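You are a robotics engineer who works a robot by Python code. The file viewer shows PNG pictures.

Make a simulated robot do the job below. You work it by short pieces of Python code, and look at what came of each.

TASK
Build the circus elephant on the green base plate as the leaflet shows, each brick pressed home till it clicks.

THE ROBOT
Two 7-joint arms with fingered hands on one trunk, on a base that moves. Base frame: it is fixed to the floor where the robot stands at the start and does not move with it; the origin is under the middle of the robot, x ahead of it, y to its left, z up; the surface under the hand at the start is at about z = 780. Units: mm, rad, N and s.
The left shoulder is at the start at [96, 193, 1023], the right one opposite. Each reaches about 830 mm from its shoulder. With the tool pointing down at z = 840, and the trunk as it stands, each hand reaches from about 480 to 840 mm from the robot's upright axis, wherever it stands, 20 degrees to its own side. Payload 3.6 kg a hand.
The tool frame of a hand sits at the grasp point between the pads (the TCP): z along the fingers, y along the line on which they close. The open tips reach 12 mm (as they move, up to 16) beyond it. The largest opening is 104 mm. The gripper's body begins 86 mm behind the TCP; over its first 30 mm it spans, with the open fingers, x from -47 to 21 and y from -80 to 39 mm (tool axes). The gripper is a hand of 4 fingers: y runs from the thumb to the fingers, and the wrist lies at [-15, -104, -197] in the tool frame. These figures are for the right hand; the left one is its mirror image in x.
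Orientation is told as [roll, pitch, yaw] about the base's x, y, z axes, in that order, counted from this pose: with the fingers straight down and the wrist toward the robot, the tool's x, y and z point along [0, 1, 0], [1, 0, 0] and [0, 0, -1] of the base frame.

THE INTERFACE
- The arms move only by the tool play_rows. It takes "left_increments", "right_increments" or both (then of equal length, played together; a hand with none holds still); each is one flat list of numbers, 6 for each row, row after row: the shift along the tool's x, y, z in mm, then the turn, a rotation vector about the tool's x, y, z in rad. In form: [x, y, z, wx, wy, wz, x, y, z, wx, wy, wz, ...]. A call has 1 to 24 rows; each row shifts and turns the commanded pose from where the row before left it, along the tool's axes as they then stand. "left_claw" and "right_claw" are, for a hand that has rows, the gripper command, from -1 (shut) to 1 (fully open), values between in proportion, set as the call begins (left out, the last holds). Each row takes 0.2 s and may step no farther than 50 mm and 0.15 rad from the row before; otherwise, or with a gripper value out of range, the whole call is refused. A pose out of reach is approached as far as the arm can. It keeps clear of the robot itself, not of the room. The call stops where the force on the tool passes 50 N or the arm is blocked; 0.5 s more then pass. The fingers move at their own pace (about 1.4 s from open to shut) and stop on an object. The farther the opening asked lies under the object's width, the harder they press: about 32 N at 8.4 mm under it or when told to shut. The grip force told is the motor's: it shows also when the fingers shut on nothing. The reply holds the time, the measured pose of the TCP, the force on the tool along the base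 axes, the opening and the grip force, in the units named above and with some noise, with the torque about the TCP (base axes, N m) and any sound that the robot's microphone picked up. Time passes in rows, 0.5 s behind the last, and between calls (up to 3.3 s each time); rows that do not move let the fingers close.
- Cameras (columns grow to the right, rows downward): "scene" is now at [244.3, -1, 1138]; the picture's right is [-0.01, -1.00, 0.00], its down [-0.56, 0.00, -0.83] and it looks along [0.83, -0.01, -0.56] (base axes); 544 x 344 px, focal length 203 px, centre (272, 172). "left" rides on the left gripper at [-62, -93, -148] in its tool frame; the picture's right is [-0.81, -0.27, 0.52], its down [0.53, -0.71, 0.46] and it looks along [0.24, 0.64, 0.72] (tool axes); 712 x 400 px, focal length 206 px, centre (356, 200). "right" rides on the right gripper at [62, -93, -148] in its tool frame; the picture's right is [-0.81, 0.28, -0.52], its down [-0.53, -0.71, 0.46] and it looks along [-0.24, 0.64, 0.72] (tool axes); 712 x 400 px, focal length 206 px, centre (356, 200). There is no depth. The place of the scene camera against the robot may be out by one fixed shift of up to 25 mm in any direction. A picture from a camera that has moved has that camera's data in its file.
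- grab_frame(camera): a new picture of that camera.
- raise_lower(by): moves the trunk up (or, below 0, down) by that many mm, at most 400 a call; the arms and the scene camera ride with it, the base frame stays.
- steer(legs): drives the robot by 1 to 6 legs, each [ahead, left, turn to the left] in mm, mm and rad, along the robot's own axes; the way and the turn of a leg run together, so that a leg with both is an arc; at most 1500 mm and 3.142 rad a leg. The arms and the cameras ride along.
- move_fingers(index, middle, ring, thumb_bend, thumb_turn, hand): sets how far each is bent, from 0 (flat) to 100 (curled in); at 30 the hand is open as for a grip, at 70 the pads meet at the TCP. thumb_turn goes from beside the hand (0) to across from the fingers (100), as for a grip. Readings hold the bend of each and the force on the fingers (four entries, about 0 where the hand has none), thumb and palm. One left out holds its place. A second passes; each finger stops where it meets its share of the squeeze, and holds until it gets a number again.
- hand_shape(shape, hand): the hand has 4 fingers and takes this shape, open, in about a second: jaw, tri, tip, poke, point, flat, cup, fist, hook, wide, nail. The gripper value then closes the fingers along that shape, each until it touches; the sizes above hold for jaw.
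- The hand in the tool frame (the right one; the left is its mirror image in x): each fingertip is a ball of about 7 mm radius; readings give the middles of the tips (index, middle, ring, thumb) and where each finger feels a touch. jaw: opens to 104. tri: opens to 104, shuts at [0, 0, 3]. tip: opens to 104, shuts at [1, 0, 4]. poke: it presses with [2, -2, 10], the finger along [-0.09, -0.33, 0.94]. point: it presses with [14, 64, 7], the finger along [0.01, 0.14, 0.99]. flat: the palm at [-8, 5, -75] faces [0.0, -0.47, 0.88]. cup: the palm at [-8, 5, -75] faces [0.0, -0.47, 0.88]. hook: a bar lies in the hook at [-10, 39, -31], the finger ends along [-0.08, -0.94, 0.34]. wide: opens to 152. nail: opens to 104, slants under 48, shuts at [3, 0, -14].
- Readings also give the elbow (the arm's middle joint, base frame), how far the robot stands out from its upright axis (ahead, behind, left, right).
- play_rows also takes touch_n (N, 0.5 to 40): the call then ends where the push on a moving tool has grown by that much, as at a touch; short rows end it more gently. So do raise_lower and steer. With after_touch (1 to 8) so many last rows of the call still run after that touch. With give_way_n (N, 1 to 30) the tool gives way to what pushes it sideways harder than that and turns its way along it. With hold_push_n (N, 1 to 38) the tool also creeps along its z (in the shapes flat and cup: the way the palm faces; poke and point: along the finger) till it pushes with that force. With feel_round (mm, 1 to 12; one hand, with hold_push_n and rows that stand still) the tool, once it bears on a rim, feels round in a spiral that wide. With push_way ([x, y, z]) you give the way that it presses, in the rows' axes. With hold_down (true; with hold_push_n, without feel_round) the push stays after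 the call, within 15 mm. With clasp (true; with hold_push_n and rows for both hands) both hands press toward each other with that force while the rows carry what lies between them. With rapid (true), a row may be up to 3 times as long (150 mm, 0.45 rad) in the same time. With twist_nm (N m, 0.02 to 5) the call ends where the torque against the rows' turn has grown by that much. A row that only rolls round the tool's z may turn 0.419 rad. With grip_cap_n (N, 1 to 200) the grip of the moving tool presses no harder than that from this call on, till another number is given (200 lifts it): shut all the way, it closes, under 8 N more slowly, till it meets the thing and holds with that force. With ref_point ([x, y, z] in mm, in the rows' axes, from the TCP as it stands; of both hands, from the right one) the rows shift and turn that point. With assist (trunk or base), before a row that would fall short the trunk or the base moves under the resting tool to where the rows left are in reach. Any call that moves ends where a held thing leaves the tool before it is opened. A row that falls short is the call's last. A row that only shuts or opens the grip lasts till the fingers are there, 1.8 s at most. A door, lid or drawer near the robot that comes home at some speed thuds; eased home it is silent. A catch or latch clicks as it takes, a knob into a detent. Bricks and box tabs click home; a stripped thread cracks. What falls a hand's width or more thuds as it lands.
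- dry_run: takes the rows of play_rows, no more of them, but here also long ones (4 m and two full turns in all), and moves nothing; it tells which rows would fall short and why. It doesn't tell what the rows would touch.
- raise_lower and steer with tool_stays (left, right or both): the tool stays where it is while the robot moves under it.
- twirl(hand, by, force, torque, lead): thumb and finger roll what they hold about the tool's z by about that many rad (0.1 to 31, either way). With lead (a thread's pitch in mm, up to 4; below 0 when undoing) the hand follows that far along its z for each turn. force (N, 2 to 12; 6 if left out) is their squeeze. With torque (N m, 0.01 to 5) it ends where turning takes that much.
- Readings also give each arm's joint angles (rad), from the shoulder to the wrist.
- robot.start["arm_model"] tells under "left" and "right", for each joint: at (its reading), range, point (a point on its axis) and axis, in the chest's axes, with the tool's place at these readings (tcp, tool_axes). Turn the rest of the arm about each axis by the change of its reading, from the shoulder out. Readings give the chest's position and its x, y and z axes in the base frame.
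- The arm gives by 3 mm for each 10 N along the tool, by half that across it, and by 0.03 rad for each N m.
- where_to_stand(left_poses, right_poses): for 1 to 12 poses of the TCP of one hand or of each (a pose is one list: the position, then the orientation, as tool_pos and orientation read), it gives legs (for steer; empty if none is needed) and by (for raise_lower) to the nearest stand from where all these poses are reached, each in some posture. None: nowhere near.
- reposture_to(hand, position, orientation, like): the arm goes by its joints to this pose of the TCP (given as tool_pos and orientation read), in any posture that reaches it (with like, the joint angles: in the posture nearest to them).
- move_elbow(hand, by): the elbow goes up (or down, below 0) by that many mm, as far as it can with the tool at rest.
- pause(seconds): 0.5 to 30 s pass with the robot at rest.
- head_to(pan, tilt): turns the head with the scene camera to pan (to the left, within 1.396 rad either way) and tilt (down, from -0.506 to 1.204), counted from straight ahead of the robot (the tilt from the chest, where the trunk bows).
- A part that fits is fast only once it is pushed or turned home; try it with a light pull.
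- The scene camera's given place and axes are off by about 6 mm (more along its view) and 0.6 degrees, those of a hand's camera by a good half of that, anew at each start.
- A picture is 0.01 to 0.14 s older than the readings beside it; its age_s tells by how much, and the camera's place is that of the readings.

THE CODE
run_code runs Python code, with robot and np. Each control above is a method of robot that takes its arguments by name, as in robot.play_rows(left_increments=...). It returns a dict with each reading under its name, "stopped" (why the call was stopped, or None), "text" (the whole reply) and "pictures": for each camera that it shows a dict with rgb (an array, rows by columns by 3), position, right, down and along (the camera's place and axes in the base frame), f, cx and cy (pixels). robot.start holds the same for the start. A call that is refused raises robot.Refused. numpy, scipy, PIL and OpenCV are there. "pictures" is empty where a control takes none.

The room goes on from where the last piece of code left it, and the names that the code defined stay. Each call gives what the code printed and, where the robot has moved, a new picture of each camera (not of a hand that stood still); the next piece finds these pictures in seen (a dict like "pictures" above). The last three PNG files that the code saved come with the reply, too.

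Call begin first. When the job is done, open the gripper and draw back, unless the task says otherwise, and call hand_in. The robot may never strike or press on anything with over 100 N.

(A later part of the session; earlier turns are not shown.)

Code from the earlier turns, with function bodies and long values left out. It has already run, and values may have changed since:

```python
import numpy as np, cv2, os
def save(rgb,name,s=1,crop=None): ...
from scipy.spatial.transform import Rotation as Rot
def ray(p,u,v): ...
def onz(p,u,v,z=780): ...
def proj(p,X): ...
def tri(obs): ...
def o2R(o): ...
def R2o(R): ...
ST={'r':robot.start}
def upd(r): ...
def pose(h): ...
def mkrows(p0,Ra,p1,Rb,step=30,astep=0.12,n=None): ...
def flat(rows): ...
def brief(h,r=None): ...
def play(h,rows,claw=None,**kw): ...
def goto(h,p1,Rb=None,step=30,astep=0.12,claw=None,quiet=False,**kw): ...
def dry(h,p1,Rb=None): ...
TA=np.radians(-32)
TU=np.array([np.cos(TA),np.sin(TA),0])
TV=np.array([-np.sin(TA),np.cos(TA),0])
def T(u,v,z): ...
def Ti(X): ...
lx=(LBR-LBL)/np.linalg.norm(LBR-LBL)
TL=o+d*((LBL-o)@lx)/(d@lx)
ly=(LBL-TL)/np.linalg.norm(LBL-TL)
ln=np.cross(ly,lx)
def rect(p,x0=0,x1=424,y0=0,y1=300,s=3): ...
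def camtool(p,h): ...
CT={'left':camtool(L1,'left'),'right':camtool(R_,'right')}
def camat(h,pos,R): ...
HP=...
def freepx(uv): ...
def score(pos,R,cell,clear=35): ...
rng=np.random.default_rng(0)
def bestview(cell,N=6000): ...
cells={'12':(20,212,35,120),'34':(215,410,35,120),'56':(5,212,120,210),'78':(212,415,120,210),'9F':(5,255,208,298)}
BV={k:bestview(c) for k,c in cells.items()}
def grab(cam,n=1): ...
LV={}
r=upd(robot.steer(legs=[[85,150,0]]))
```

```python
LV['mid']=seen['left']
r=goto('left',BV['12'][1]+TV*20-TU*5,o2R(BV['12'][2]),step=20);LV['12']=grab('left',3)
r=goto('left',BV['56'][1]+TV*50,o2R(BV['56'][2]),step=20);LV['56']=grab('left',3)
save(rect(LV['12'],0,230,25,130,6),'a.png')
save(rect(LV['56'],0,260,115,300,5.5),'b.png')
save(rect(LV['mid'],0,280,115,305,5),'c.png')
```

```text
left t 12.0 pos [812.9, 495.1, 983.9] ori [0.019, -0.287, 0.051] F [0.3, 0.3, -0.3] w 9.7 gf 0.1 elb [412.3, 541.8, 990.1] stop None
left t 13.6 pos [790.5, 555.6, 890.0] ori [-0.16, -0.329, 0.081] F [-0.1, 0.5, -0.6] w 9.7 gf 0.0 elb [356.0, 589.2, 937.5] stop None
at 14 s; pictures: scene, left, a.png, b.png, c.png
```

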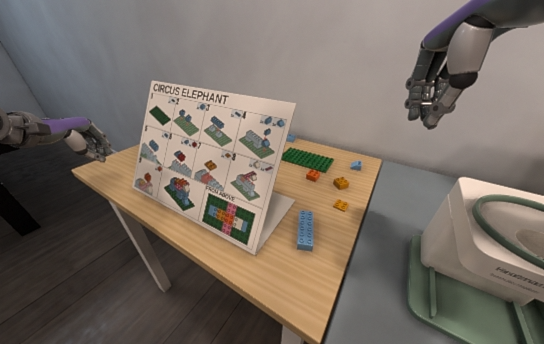

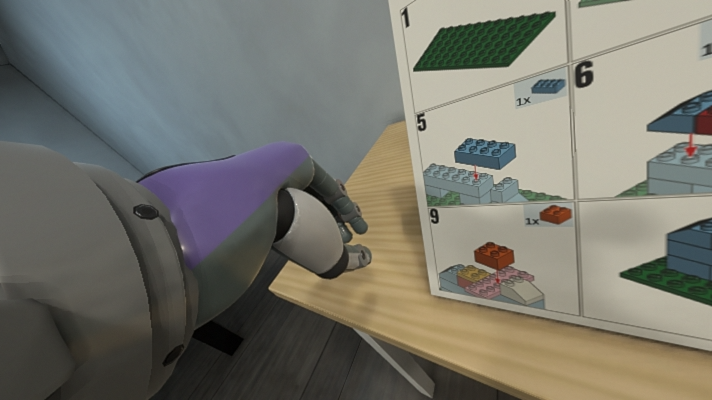

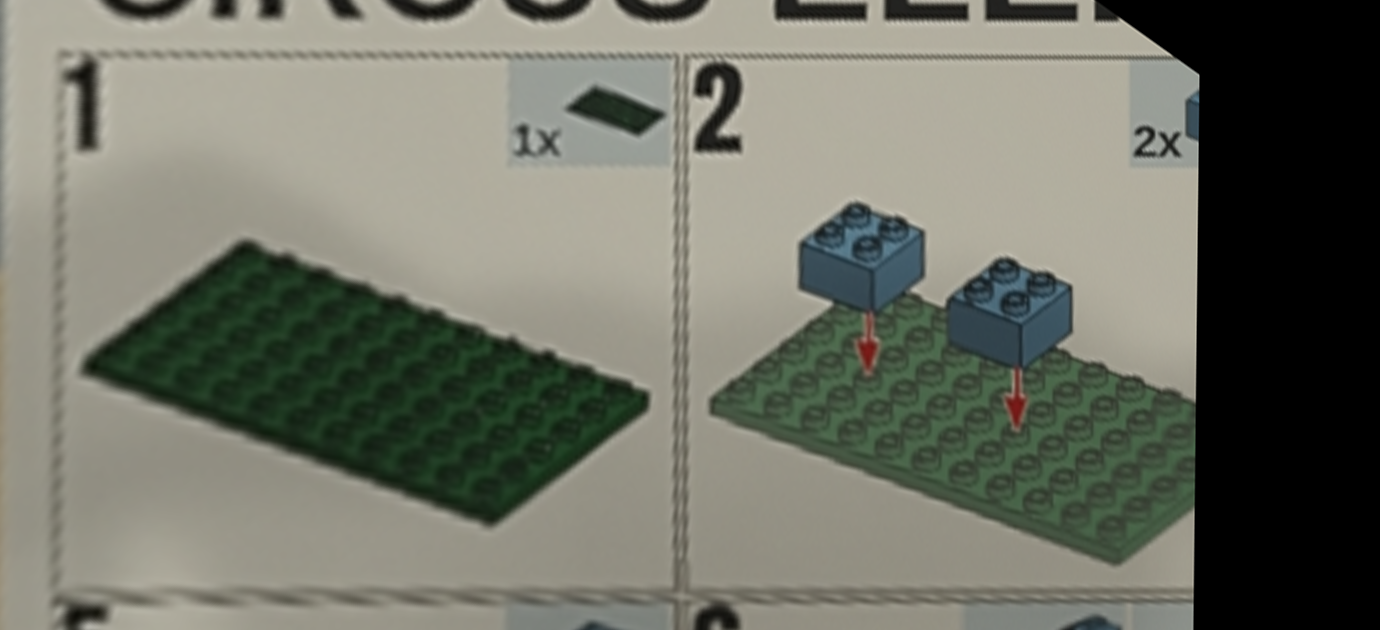

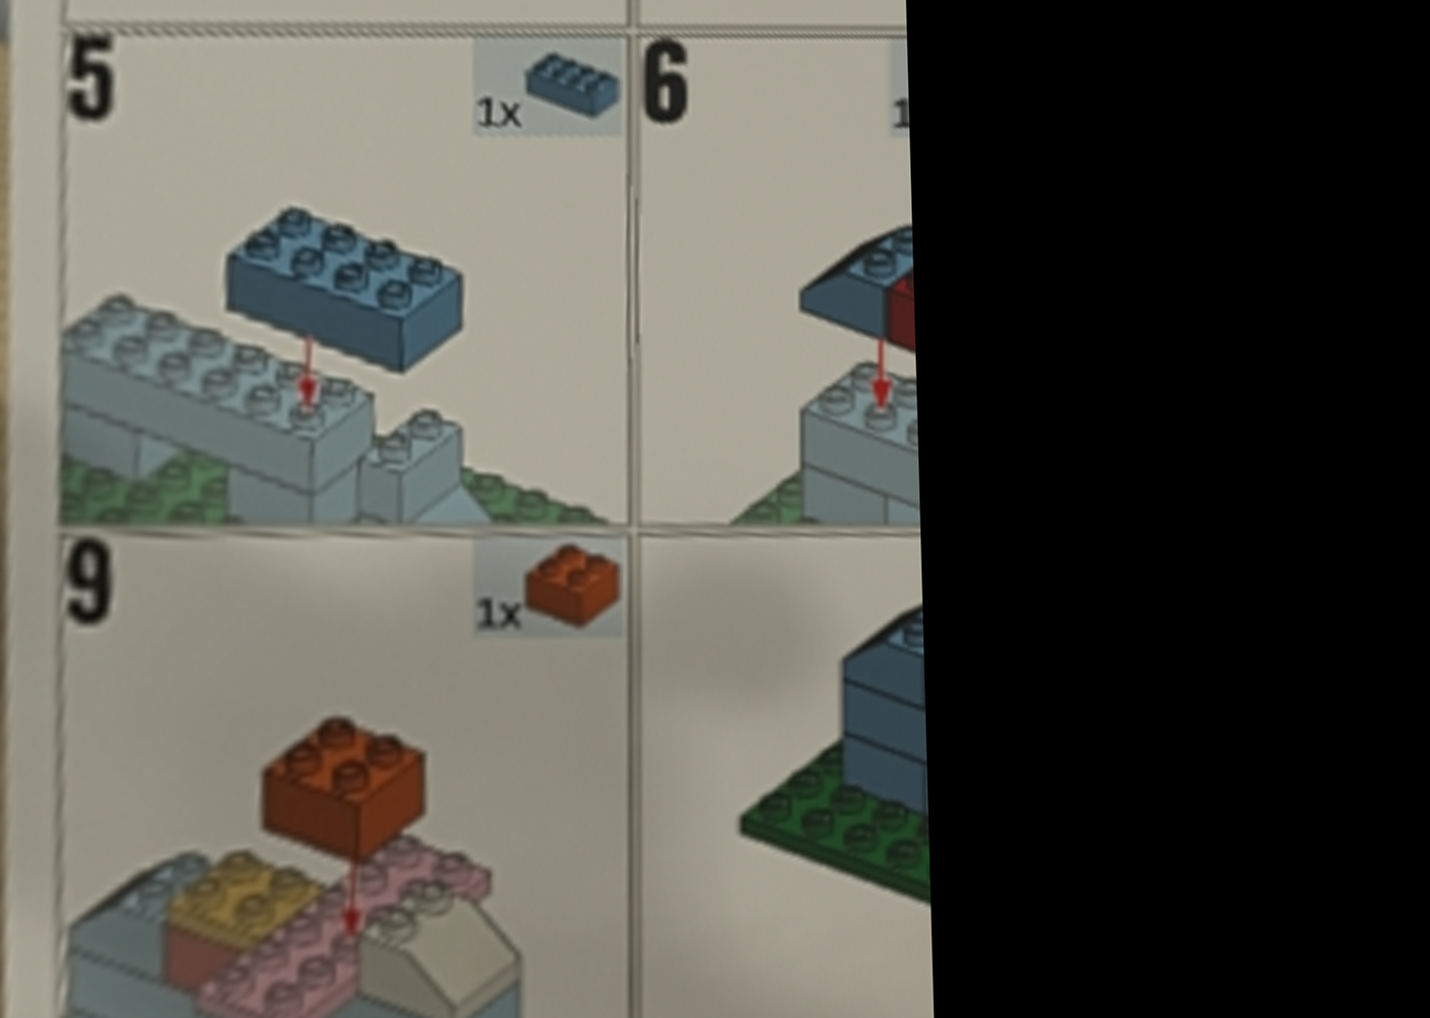

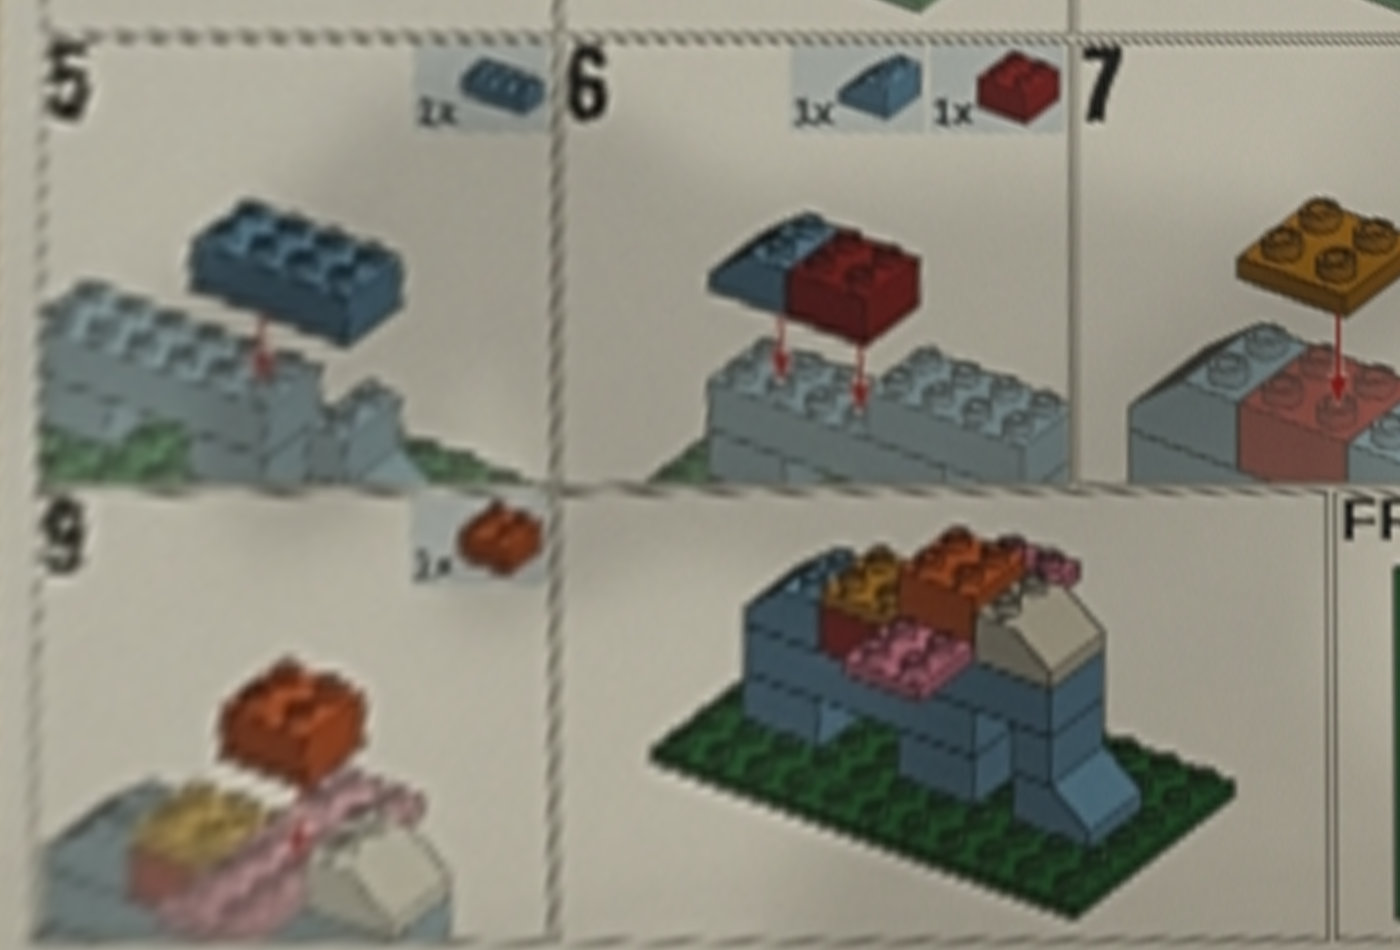

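```python
r=goto('left',T(40,500,900),o2R([-0.1,-0.32,0.07]),step=20);LV['6']=grab('left',3)
save(rect(LV['6'],100,280,115,300,6),'a.png')
r=goto('left',T(-60,450,1000),o2R([0,0,0]))
r=upd(robot.head_to(pan=0,tilt=1.2))
p=grab('scene');save(p['rgb'],'b.png',2.5);Sd=p
print(p['position'],p['along'])
```

```text
left t 15.4 pos [725.6, 468.0, 899.5] ori [-0.102, -0.313, 0.071] F [0.9, -0.6, 0.1] w 9.7 gf 0.1 elb [321.7, 604.1, 933.4] stop None
left t 17.0 pos [611.1, 478.2, 997.8] ori [0.004, 0.001, -0.003] F [-0.7, 0.4, 0.5] w 9.7 gf 0.1 elb [331.8, 611.8, 996.2] stop None
[ 282.2  145.4 1080.9] [ 0.36 -0.   -0.93]
at 18 s; pictures: scene, left, a.png, b.png
```

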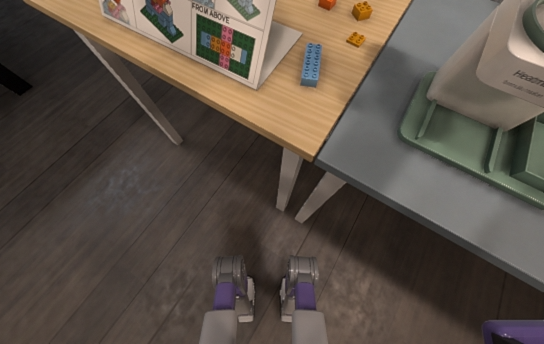

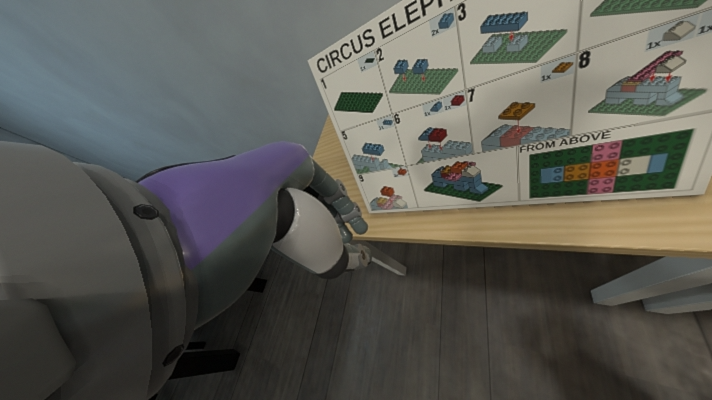

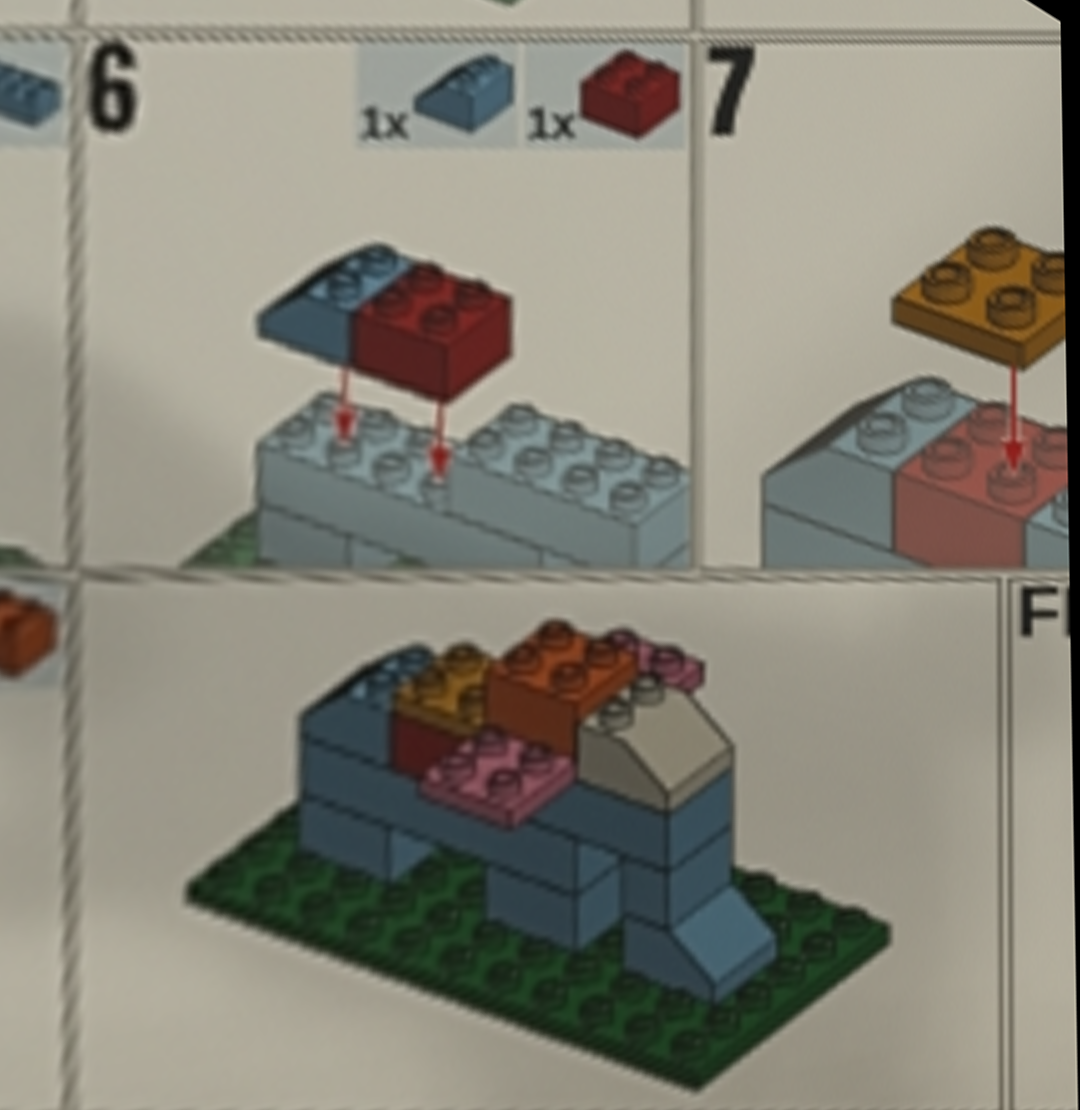

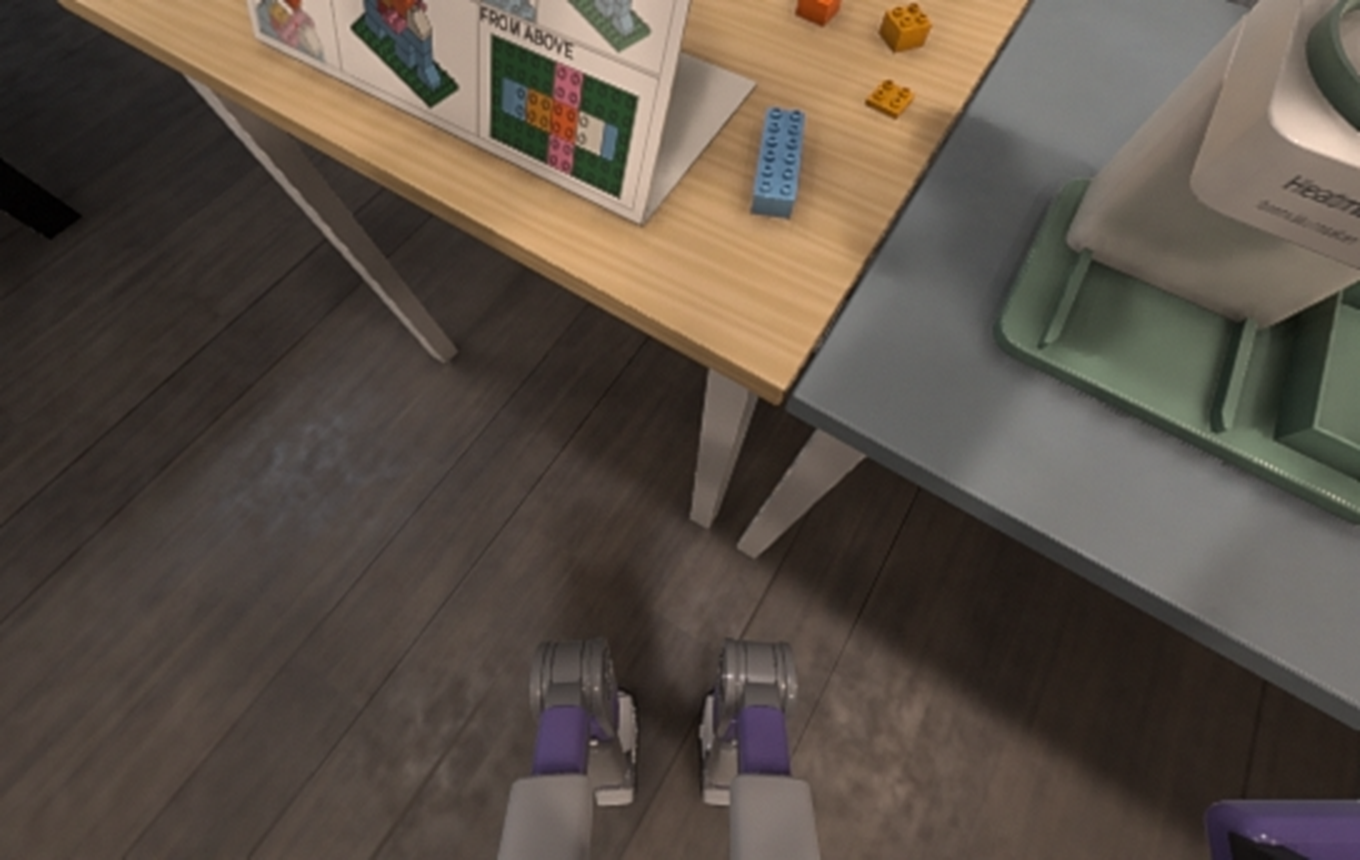

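```python
r=upd(robot.raise_lower(by=270));print(r['text'])
upd(robot.head_to(pan=1.1,tilt=0.7));p=grab('scene');save(p['rgb'],'a.png',2);Sl=p
upd(robot.head_to(pan=0.1,tilt=0.7));p=grab('scene');save(p['rgb'],'b.png',2.5);Sf=p
print(p['position'],p['along'])
```

```text
clock: 22.4
left_tool_pos: [612.7, 476.8, 1267.5]
left_orientation: [0.003, -0.002, 0.002]
left_wrist_force: [-1.0, 0.0, 0.4]
left_moment: [0.0, 0.01, 0.02]
left_width: 9.7
left_finger_force: 0.1
left_shape: jaw
left_bend: [66.0, 66.0, 66.0, 66.0, 100.0]
left_finger forces: [0.0, 0.1, 0.0, 0.1, 0.1, 0.0]
left_fingertips: [[-6.1, 11.7, 3.7], [10.7, 11.8, 3.3], [26.3, 12.9, 0.6], [-0.1, -14.2, 3.2]]
left_joint angles: [1.485, 0.869, -0.531, 1.583, 1.012, -1.787, 0.353]
left_elbow: [314.5, 564.2, 1263.4]
right_tool_pos: [585.3, -72.1, 1329.5]
right_orientation: [0.002, 0.003, -0.001]
right_wrist_force: [-0.1, 0.2, -0.3]
right_moment: [-0.03, 0.0, 0.01]
right_width: 9.1
right_finger_force: 0.1
right_shape: jaw
right_bend: [66.0, 67.0, 66.0, 67.0, 100.0]
right_finger forces: [0.1, 0.0, 0.0, 0.1, 0.0, 0.1]
right_fingertips: [[5.9, 12.1, 4.0], [-11.4, 12.2, 4.5], [-27.6, 12.7, 0.5], [-0.2, -12.9, 2.7]]
right_joint angles: [1.948, 0.827, -1.049, 1.682, -1.864, 1.765, -2.396]
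right_elbow: [325.4, -257.6, 1350.1]
trunk travel left (down, up): [-520.0, 16.0]
robot x, y, heading: [85.6, 143.9, -0.003]
stands out: [579.0, 260.0, 497.0, 482.0]
chest position: [83.8, 146.3, 1300.7]
chest axes: [[0.9806, -0.0025, -0.196], [0.0025, 1.0, 0.0], [0.196, -0.0005, 0.9806]]
head pan, tilt: [0.0, 1.201]
[ 215.8  156.5 1408.9] [ 0.76  0.07 -0.65]
at 26 s; pictures: scene, right, left, a.png, b.png
```

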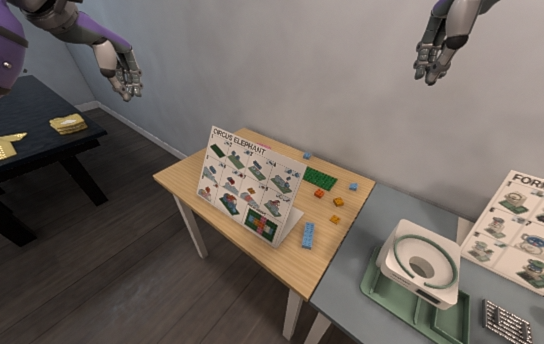

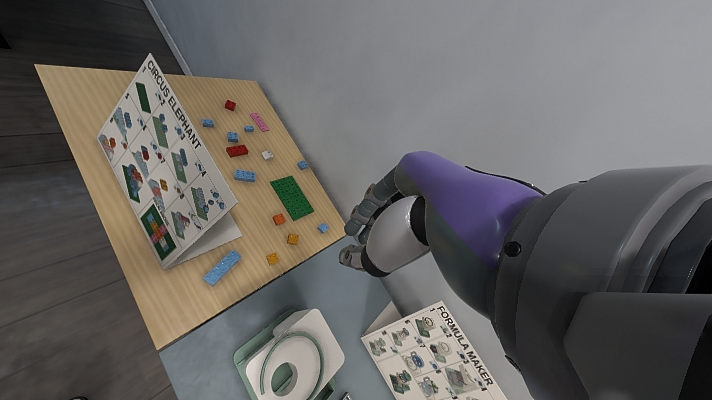

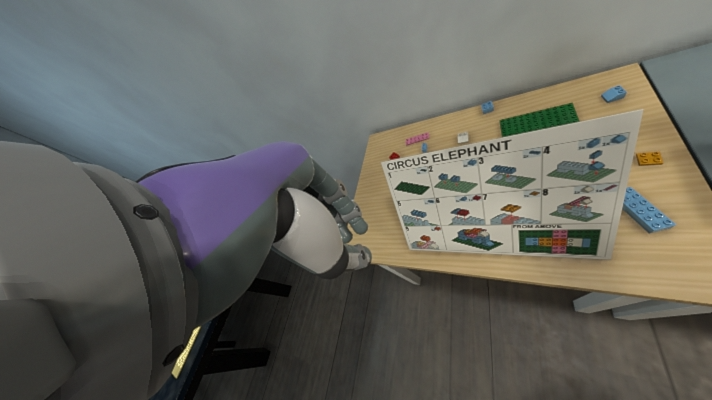

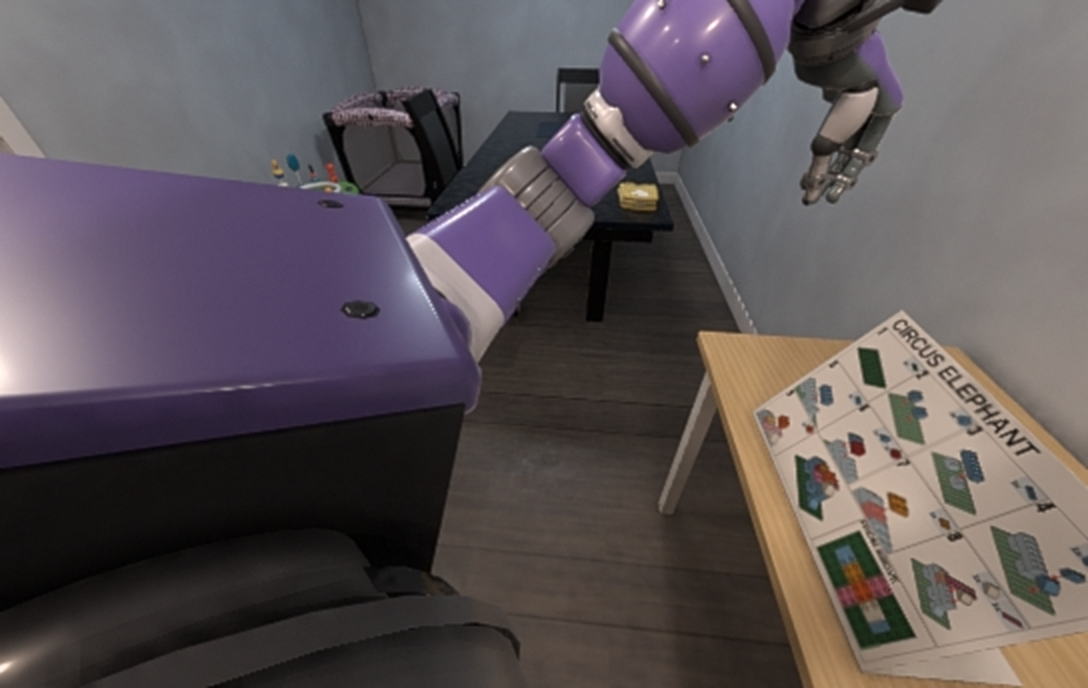

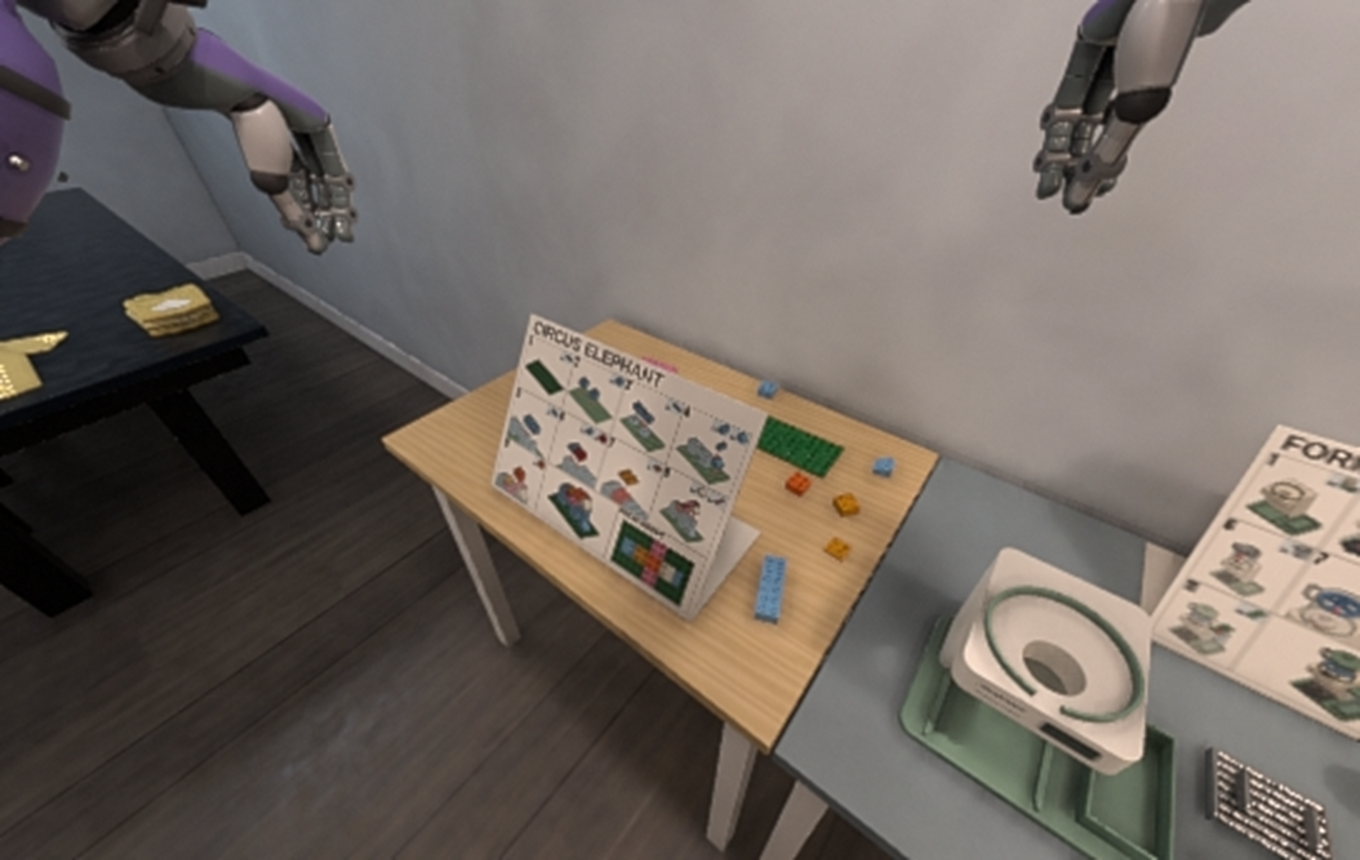

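```python
R2=seen['right']
for n,(u,v,z) in dict(blackcorner=(107,133,760),blackedge=(0,170,760),blackfoot=(107,201,0),blackfoot2=(35,238,0),wallfoot=(187,160,0),roomcorner=(98,107,0),tFL=(153,176,780),tBL=(244,128,780),tBR=(376,183,780),tFR=(307,299,780),legL=(204,258,0),legR=(289,340,0),legG=(305,352,0)).items():
    print(n,Ti(onz(Sf,u,v,z)))
for n,(u,v) in dict(FL=(34,64),BL=(256,81),FR=(157,351),red22=(230,105),pink=(260,122),b1=(208,123),b2=(232,137),b3=(249,129),red24=(237,151),w=(267,155),b24=(245,176),b4=(303,165),o=(279,219),yb=(293,239),yp=(272,259),sl=(323,228),b26=(222,267),p1=(270,182),p2=(293,176),p3=(314,211),p4=(294,220),stand=(243,235)).items():
    print(n,Ti(onz(R2,u,v,780 if n in('FL','BL','FR','p1','p2','p3','p4','stand') else 790)))
print('robot',Ti([85.6,143.9,0]))
save(R2['rgb'],'a.png',6,(180,70,350,290))
```

```text
blackcorner [  44.91 1509.42  760.  ]
blackedge [-435.6  1524.57  760.  ]
blackfoot [-156.18 1935.02    0.  ]
blackfoot2 [-654.55 1958.28    0.  ]
wallfoot [ 667.37 1894.68    0.  ]
roomcorner [ 641.03 4431.22    0.  ]
tFL [  0.72 846.14 780.  ]
tBL [602.12 833.48 780.  ]
tBR [588.87   4.15 780.  ]
tFR [ -7.12  14.8  780.  ]
legL [ 43.32 789.48   0.  ]
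legR [32.25 50.43  0.  ]
legG [ 42.45 -43.61   0.  ]
FL [ 16.67 838.56 780.  ]
BL [629.56 829.28 780.  ]
FR [  6.46  -4.72 780.  ]
red22 [446.56 673.71 790.  ]
pink [523.32 579.12 790.  ]
b1 [337.02 591.15 790.  ]
b2 [386.93 519.58 790.  ]
b3 [463.18 548.6  790.  ]
red24 [376.48 456.35 790.  ]
w [471.29 417.02 790.  ]
b24 [356.02 350.4  790.  ]
b4 [591.92 336.69 790.  ]
o [382.75 158.39 790.  ]
yb [389.46  73.34 790.  ]
yp [298.9   48.07 790.  ]
sl [512.97  57.23 790.  ]
b26 [176.46  95.91 790.  ]
p1 [429.06 307.14 780.  ]
p2 [527.57 304.99 780.  ]
p3 [524.87 135.19 780.  ]
p4 [433.19 135.4  780.  ]
stand [262.76 159.   780.  ]
robot [-330.17 -112.1     0.  ]
at 26 s; pictures: a.png
```

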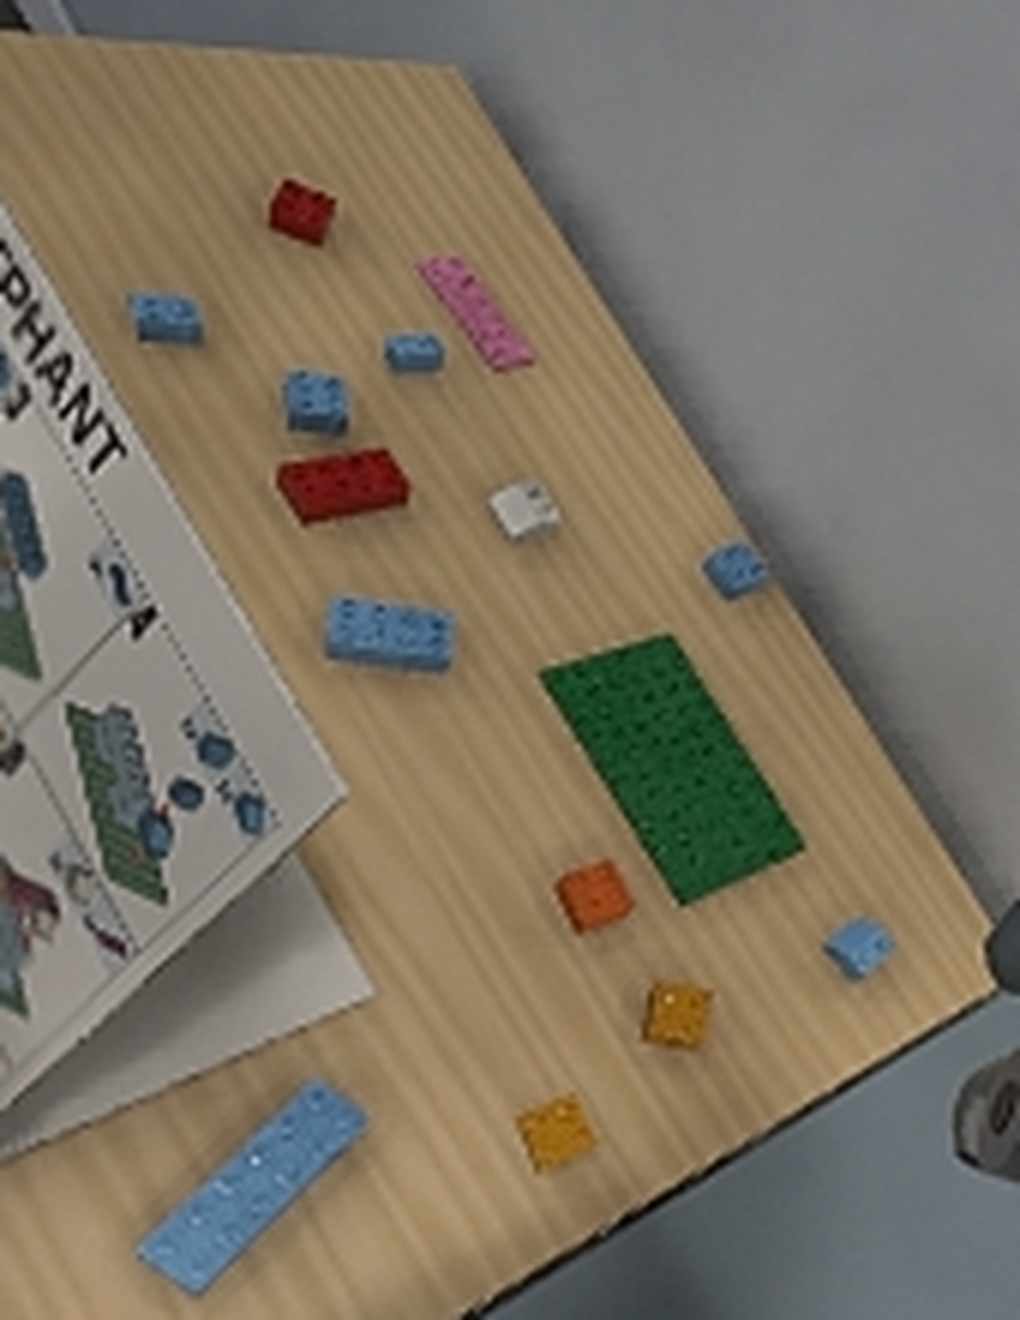

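```python
def rob():
    x,y,h=ST['r']['robot x, y, heading'];return np.array([x,y,0.]),h
def RB(a,l,z):
    p,h=rob();return p+np.array([a*np.cos(h)-l*np.sin(h),a*np.sin(h)+l*np.cos(h),z])
def dryseq(h,poses):
    p0,Ra=pose(h);rows=[]
    n=max(1,24//len(poses))
    for p1,Rb in poses:
        rows+=mkrows(p0,Ra,p1,Rb,n=n);p0,Ra=np.array(p1,float),Rb
    return robot.dry_run(**{h+'_increments':flat(rows)})['text']
print(dryseq('left',[(RB(380,450,1000),o2R([0,0,0.5])),(RB(200,420,700),o2R([0,0.3,0.3])),(RB(80,380,600),o2R([0,0.4,0.0]))]))
print(dryseq('left',[(RB(380,450,1000),o2R([0,0,0.0])),(RB(200,420,700),o2R([0,0.3,-0.5])),(RB(80,380,600),o2R([0,0.2,-0.8]))]))
```

```text
every row is in reach
left fingertips at the last pose, as now bent (base frame): [[174.0, 519.0, 592.0], [174.0, 536.0, 592.0], [177.0, 552.0, 595.0], [150.0, 525.0, 603.0]]
every row is in reach
left fingertips at the last pose, as now bent (base frame): [[168.0, 513.0, 594.0], [180.0, 525.0, 594.0], [193.0, 535.0, 598.0], [155.0, 536.0, 600.0]]
at 26 s; pictures: scene
```

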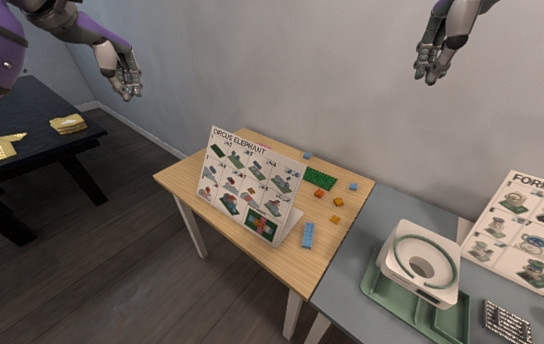

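```python
for p_,o_ in [(RB(380,450,1000),[0,0,0.3]),(RB(200,420,700),[0,0.3,0.0]),(RB(60,380,610),[0,0.35,-0.3])]:
    print(Ti(p_));r=goto('left',p_,o2R(o_),step=40)
print(r['stands out'],r['left_joint angles'])
def drive_to(u,v,head,**kw):
    # turn in place, then go straight
    p,h=rob();dh=(head-h+np.pi)%(2*np.pi)-np.pi
    if abs(dh)>0.02: r=upd(robot.steer(legs=[[0,0,float(dh)]],**kw));print('turn',r['stopped'])
    p,h=rob();d=T(u,v,0)-p
    r=upd(robot.steer(legs=[[float(d[0]*np.cos(h)+d[1]*np.sin(h)),float(-d[0]*np.sin(h)+d[1]*np.cos(h)),0]],**kw))
    p,h=rob();print('robot',Ti(p),h-TA,r['stopped'],r['stands out']);return r
r=drive_to(-300,100,TA);print(r['text'])
```

```text
[-244.71  470.59 1000.  ]
left t 28.0 pos [465.4, 592.7, 1000.5] ori [-0.001, -0.003, 0.297] F [0.4, -0.7, -0.3] w 9.7 gf 0.0 elb [126.9, 648.8, 1347.4] stop None
[-381.82  350.17  700.  ]
left t 30.2 pos [286.3, 563.2, 698.8] ori [0.001, 0.304, 0.001] F [-1.1, -0.4, -0.1] w 9.7 gf 0.1 elb [108.8, 623.1, 1167.8] stop None
[-479.68  242.35  610.  ]
left t 31.6 pos [144.0, 523.7, 610.5] ori [-0.003, 0.355, -0.304] F [-0.6, 0.1, 0.4] w 9.7 gf 0.1 elb [38.8, 580.4, 1109.1] stop None
[553.0, 260.0, 513.0, 482.0] [-0.225, 0.948, -0.822, 1.309, -0.045, -0.124, 0.916]
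turn None
robot [-303.31   98.54    0.  ] -0.0064946393618144915 None [553.0, 260.0, 513.0, 483.0]
clock: 36.2
left_tool_pos: [469.5, 597.8, 610.8]
left_orientation: [-0.002, 0.356, -0.863]
left_wrist_force: [-0.2, 0.4, -0.1]
left_moment: [-0.01, -0.03, 0.0]
left_width: 9.7
left_finger_force: 0.0
left_shape: jaw
left_bend: [66.0, 66.0, 66.0, 66.0, 100.0]
left_finger forces: [0.0, 0.0, 0.0, 0.0, 0.0, 0.1]
left_fingertips: [[-6.1, 11.7, 3.7], [10.7, 11.8, 3.3], [26.3, 12.9, 0.6], [-0.1, -14.2, 3.2]]
left_joint angles: [-0.223, 0.949, -0.824, 1.309, -0.042, -0.126, 0.916]
left_elbow: [411.0, 700.1, 1110.4]
right_tool_pos: [525.7, -142.3, 1330.8]
right_orientation: [0.001, -0.001, -0.563]
right_wrist_force: [1.0, -0.3, 0.4]
right_moment: [0.01, -0.03, 0.01]
right_width: 9.1
right_finger_force: 0.1
right_shape: jaw
right_bend: [66.0, 67.0, 66.0, 67.0, 100.0]
right_finger forces: [0.0, 0.0, 0.0, 0.0, 0.0, 0.1]
right_fingertips: [[5.9, 12.1, 4.0], [-11.4, 12.2, 4.5], [-27.6, 12.7, 0.5], [-0.2, -12.9, 2.7]]
right_joint angles: [1.937, 0.827, -1.054, 1.679, -1.868, 1.756, -2.398]
right_elbow: [205.8, -161.7, 1354.9]
trunk travel left (down, up): [-521.0, 16.0]
robot x, y, heading: [220.0, 308.3, -0.565]
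stands out: [553.0, 260.0, 513.0, 483.0]
chest position: [215.6, 309.6, 1302.6]
chest axes: [[0.8314, -0.5234, -0.1866], [0.5328, 0.8462, 0.0006], [0.1576, -0.1, 0.9824]]
head pan, tilt: [0.099, 0.702]
at 36 s; pictures: scene, right, left
```

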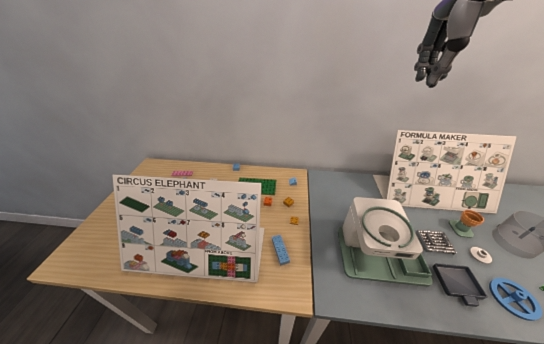

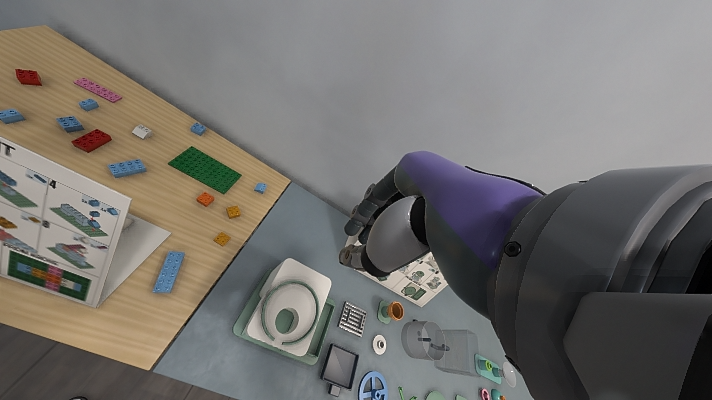

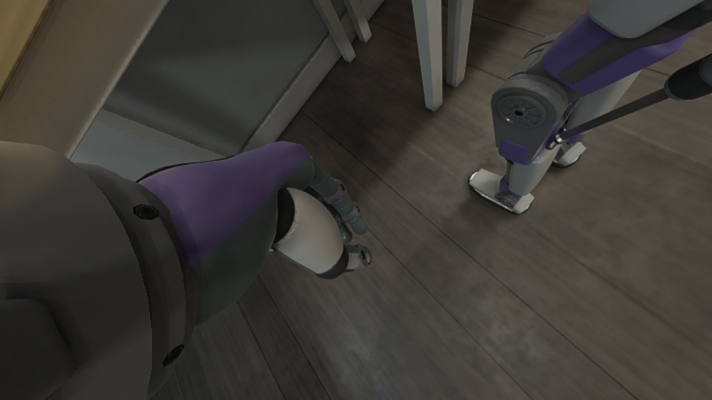

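```python
R3=seen['right'];S3=seen['scene']
save(R3['rgb'],'a.png',6,(220,240,350,380))
save(R2['rgb'],'b.png',6,(225,295,355,400))
save(S3['rgb'],'c.png',6,(320,180,450,300))
```

```text
at 36 s; pictures: a.png, b.png, c.png
```

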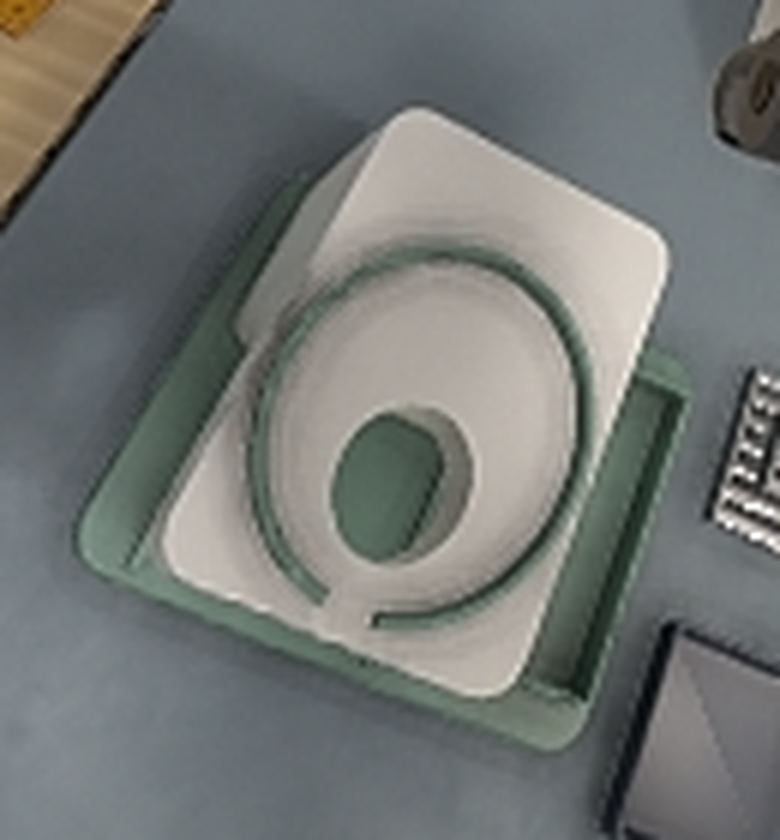

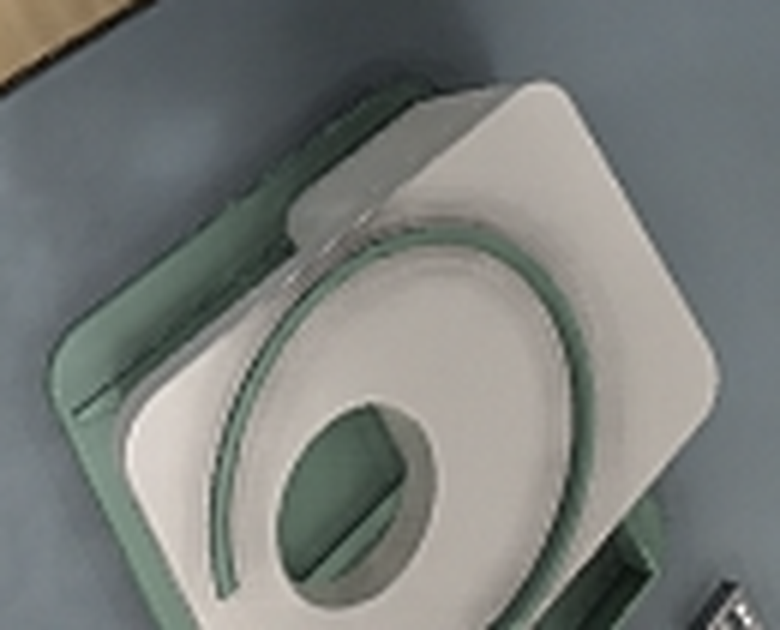

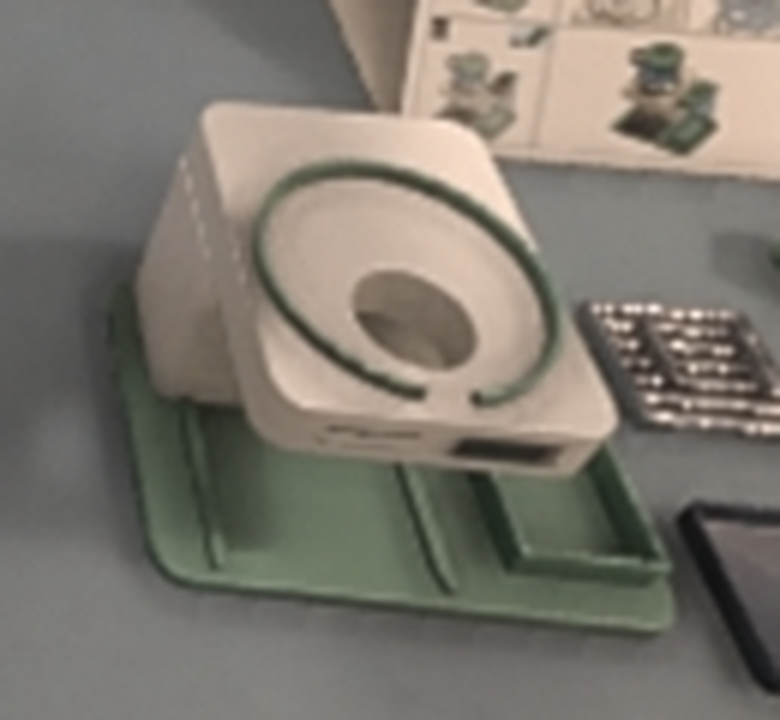

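```python
for a,b,c in [((415,108),(545,83),(207,105)),((668,250),(720,385),(470,128)),((162,555),(125,455),(280,405)),((500,698),None,(615,432))]:
    obs=[(R3,220+a[0]/6,240+a[1]/6),(S3,320+c[0]/6,180+c[1]/6)]
    if b: obs.append((R2,225+b[0]/6,295+b[1]/6))
    X,e=tri(obs);print(Ti(X),e)
print(Ti(tri([(R3,131,198),(R2,238,203),(S3,261,183)])[0]))
print(Ti(pose('right')[0]),Ti(ST['r']['right_elbow']))
```

```text
[ 298.19 -126.64  916.88] [array([-1.2, -0.6]), array([3.2, 1.2]), array([ 0.2, -3.2])]
[ 294.94 -262.79  918.66] [array([-0.4, -1.1]), array([3.5, 0.8]), array([-1.1, -3.2])]
[ 121.86 -124.85  914.6 ] [array([-0.4, -0.8]), array([5.2, 1.9]), array([-0.3, -6.7])]
[ 121.43 -255.69  919.94] [array([-1.7, -2.7]), array([3.2, 1.1])]
[ 229.6   172.58 1019.15]
[ 194.72 -121.59 1330.8 ] [ -66.29 -307.56 1354.9 ]
at 36 s; pictures: none, as the robot has not moved
```

```python
def _prism():
    pts=[]
    for v in np.linspace(156,580,44):
        for t in np.linspace(0,1,31):
            pts.append([68+150*t,v,780+267*t])
        for t in np.linspace(0,1,20):
            pts.append([265-95*t,v,780+180*t])
    return np.array(pts)
LEAF=_prism()
MIX=np.array([[u,v,930] for u in np.linspace(110,310,15) for v in np.linspace(-270,-115,12)])
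def segd(P,a,b):
    d=b-a;t=np.clip((P-a)@d/(d@d),0,1);return np.linalg.norm(P-a-t[:,None]*d,axis=1).min()
def shoulder(h):
    r=ST['r'];A=np.array(r['chest axes']);return np.array(r['chest position'])+A[0]*20+A[1]*(192.6 if h=='left' else -192.6)
def wrist(h,pos=None,R=None):
    if pos is None: pos,R=pose(h)
    return pos+R@np.array([15 if h=='left' else -15,-104,-197])
def clear(h,show=True):
    pos,R=pose(h);s,e,w,t=Ti(shoulder(h)),Ti(ST['r'][h+'_elbow']),Ti(wrist(h)),Ti(pos);c=Ti(pos+R@CT[h]['position'])
    out={n:[int(segd(P,s,e)),int(segd(P,e,w)),int(segd(P,w,t)),int(segd(P,c,c+[0,0,30]))] for n,P in(('leaf',LEAF),('mix',MIX))}
    if show: print('sh',s.round(),'el',e.round(),'wr',w.round(),'tcp',t.round(1),out)
    return out
def RT(yaw=0,roll=0,pitch=0): return Rot.from_euler('z',TA).as_matrix()@o2R([roll,pitch,yaw])
r=drive_to(-180,200,TA);clear('right')
r=upd(robot.raise_lower(by=-200));clear('right');print(r['stopped'],r['chest position'],r['trunk travel left (down, up)'],Ti(r['left_tool_pos']),Ti(r['left_elbow']))
upd(robot.head_to(pan=-0.1,tilt=0.7));
```

```text
robot [-183.11  200.19    0.  ] -0.00449463936181449 None [554.0, 260.0, 514.0, 481.0]
sh [-166.    9. 1299.] el [  54. -206. 1353.] wr [ 213.  -33. 1526.] tcp [ 317.7  -17.8 1329.4] {'leaf': [465, 486, 346, 444], 'mix': [424, 426, 411, 570]}
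sh [-100.    8. 1090.] el [ 111. -218. 1130.] wr [ 213.  -34. 1329.] tcp [ 316.7  -18.6 1131.5] {'leaf': [328, 332, 217, 257], 'mix': [196, 199, 223, 385]}
None [432.3, 295.5, 1100.7] [-321.0, 216.0] [-123.    578.41  410.9 ] [-224.06  620.68  910.  ]
at 42 s; pictures: scene, right, left
```

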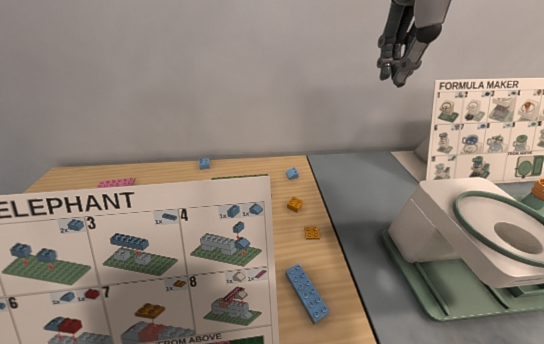

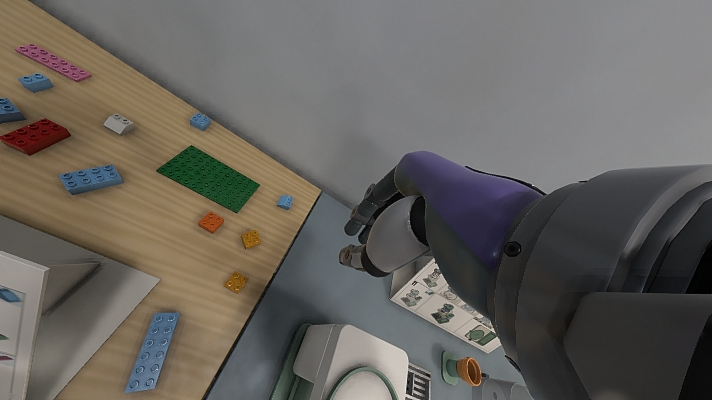

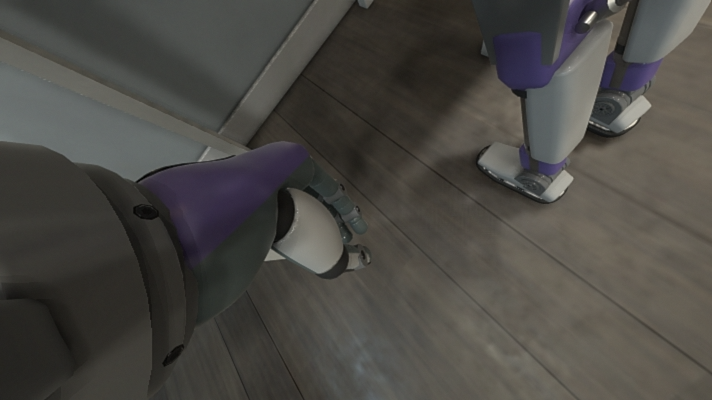

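```python
V=[]
def snap(h='right',n=2):
    upd(robot.pause(seconds=0.5))
    p=grab(h,n);p['tp'],p['tR']=pose(h);p['hand']=h;V.append(p);return p
for u,v,z in [(440,60,1050),(470,130,980),(480,200,930)]:
    r=goto('right',T(u,v,z),RT(),step=25,quiet=True);c=clear('right');p=snap()
    if min(c['leaf'][:2])<100: break
print(r['right_joint angles'])
save(p['rgb'],'a.png',3,(0,0,460,330))
```

```text
sh [-102.    8. 1090.] el [ 165. -152. 1118.] wr [ 336.   44. 1247.] tcp [ 440.    58.9 1049.6] {'leaf': [296, 243, 222, 199], 'mix': [181, 188, 247, 360]}
sh [-102.    8. 1090.] el [ 195. -100. 1092.] wr [ 365.  117. 1178.] tcp [469.8 131.4 981.3] {'leaf': [252, 176, 194, 176], 'mix': [162, 162, 294, 374]}
sh [-102.    8. 1089.] el [ 206.  -43. 1073.] wr [ 376.  183. 1127.] tcp [478.7 198.6 929.4] {'leaf': [200, 123, 177, 169], 'mix': [159, 159, 341, 412]}
[2.077, 0.255, -1.321, 1.318, -2.246, 1.435, -2.128]
at 48 s; pictures: scene, right, a.png
```

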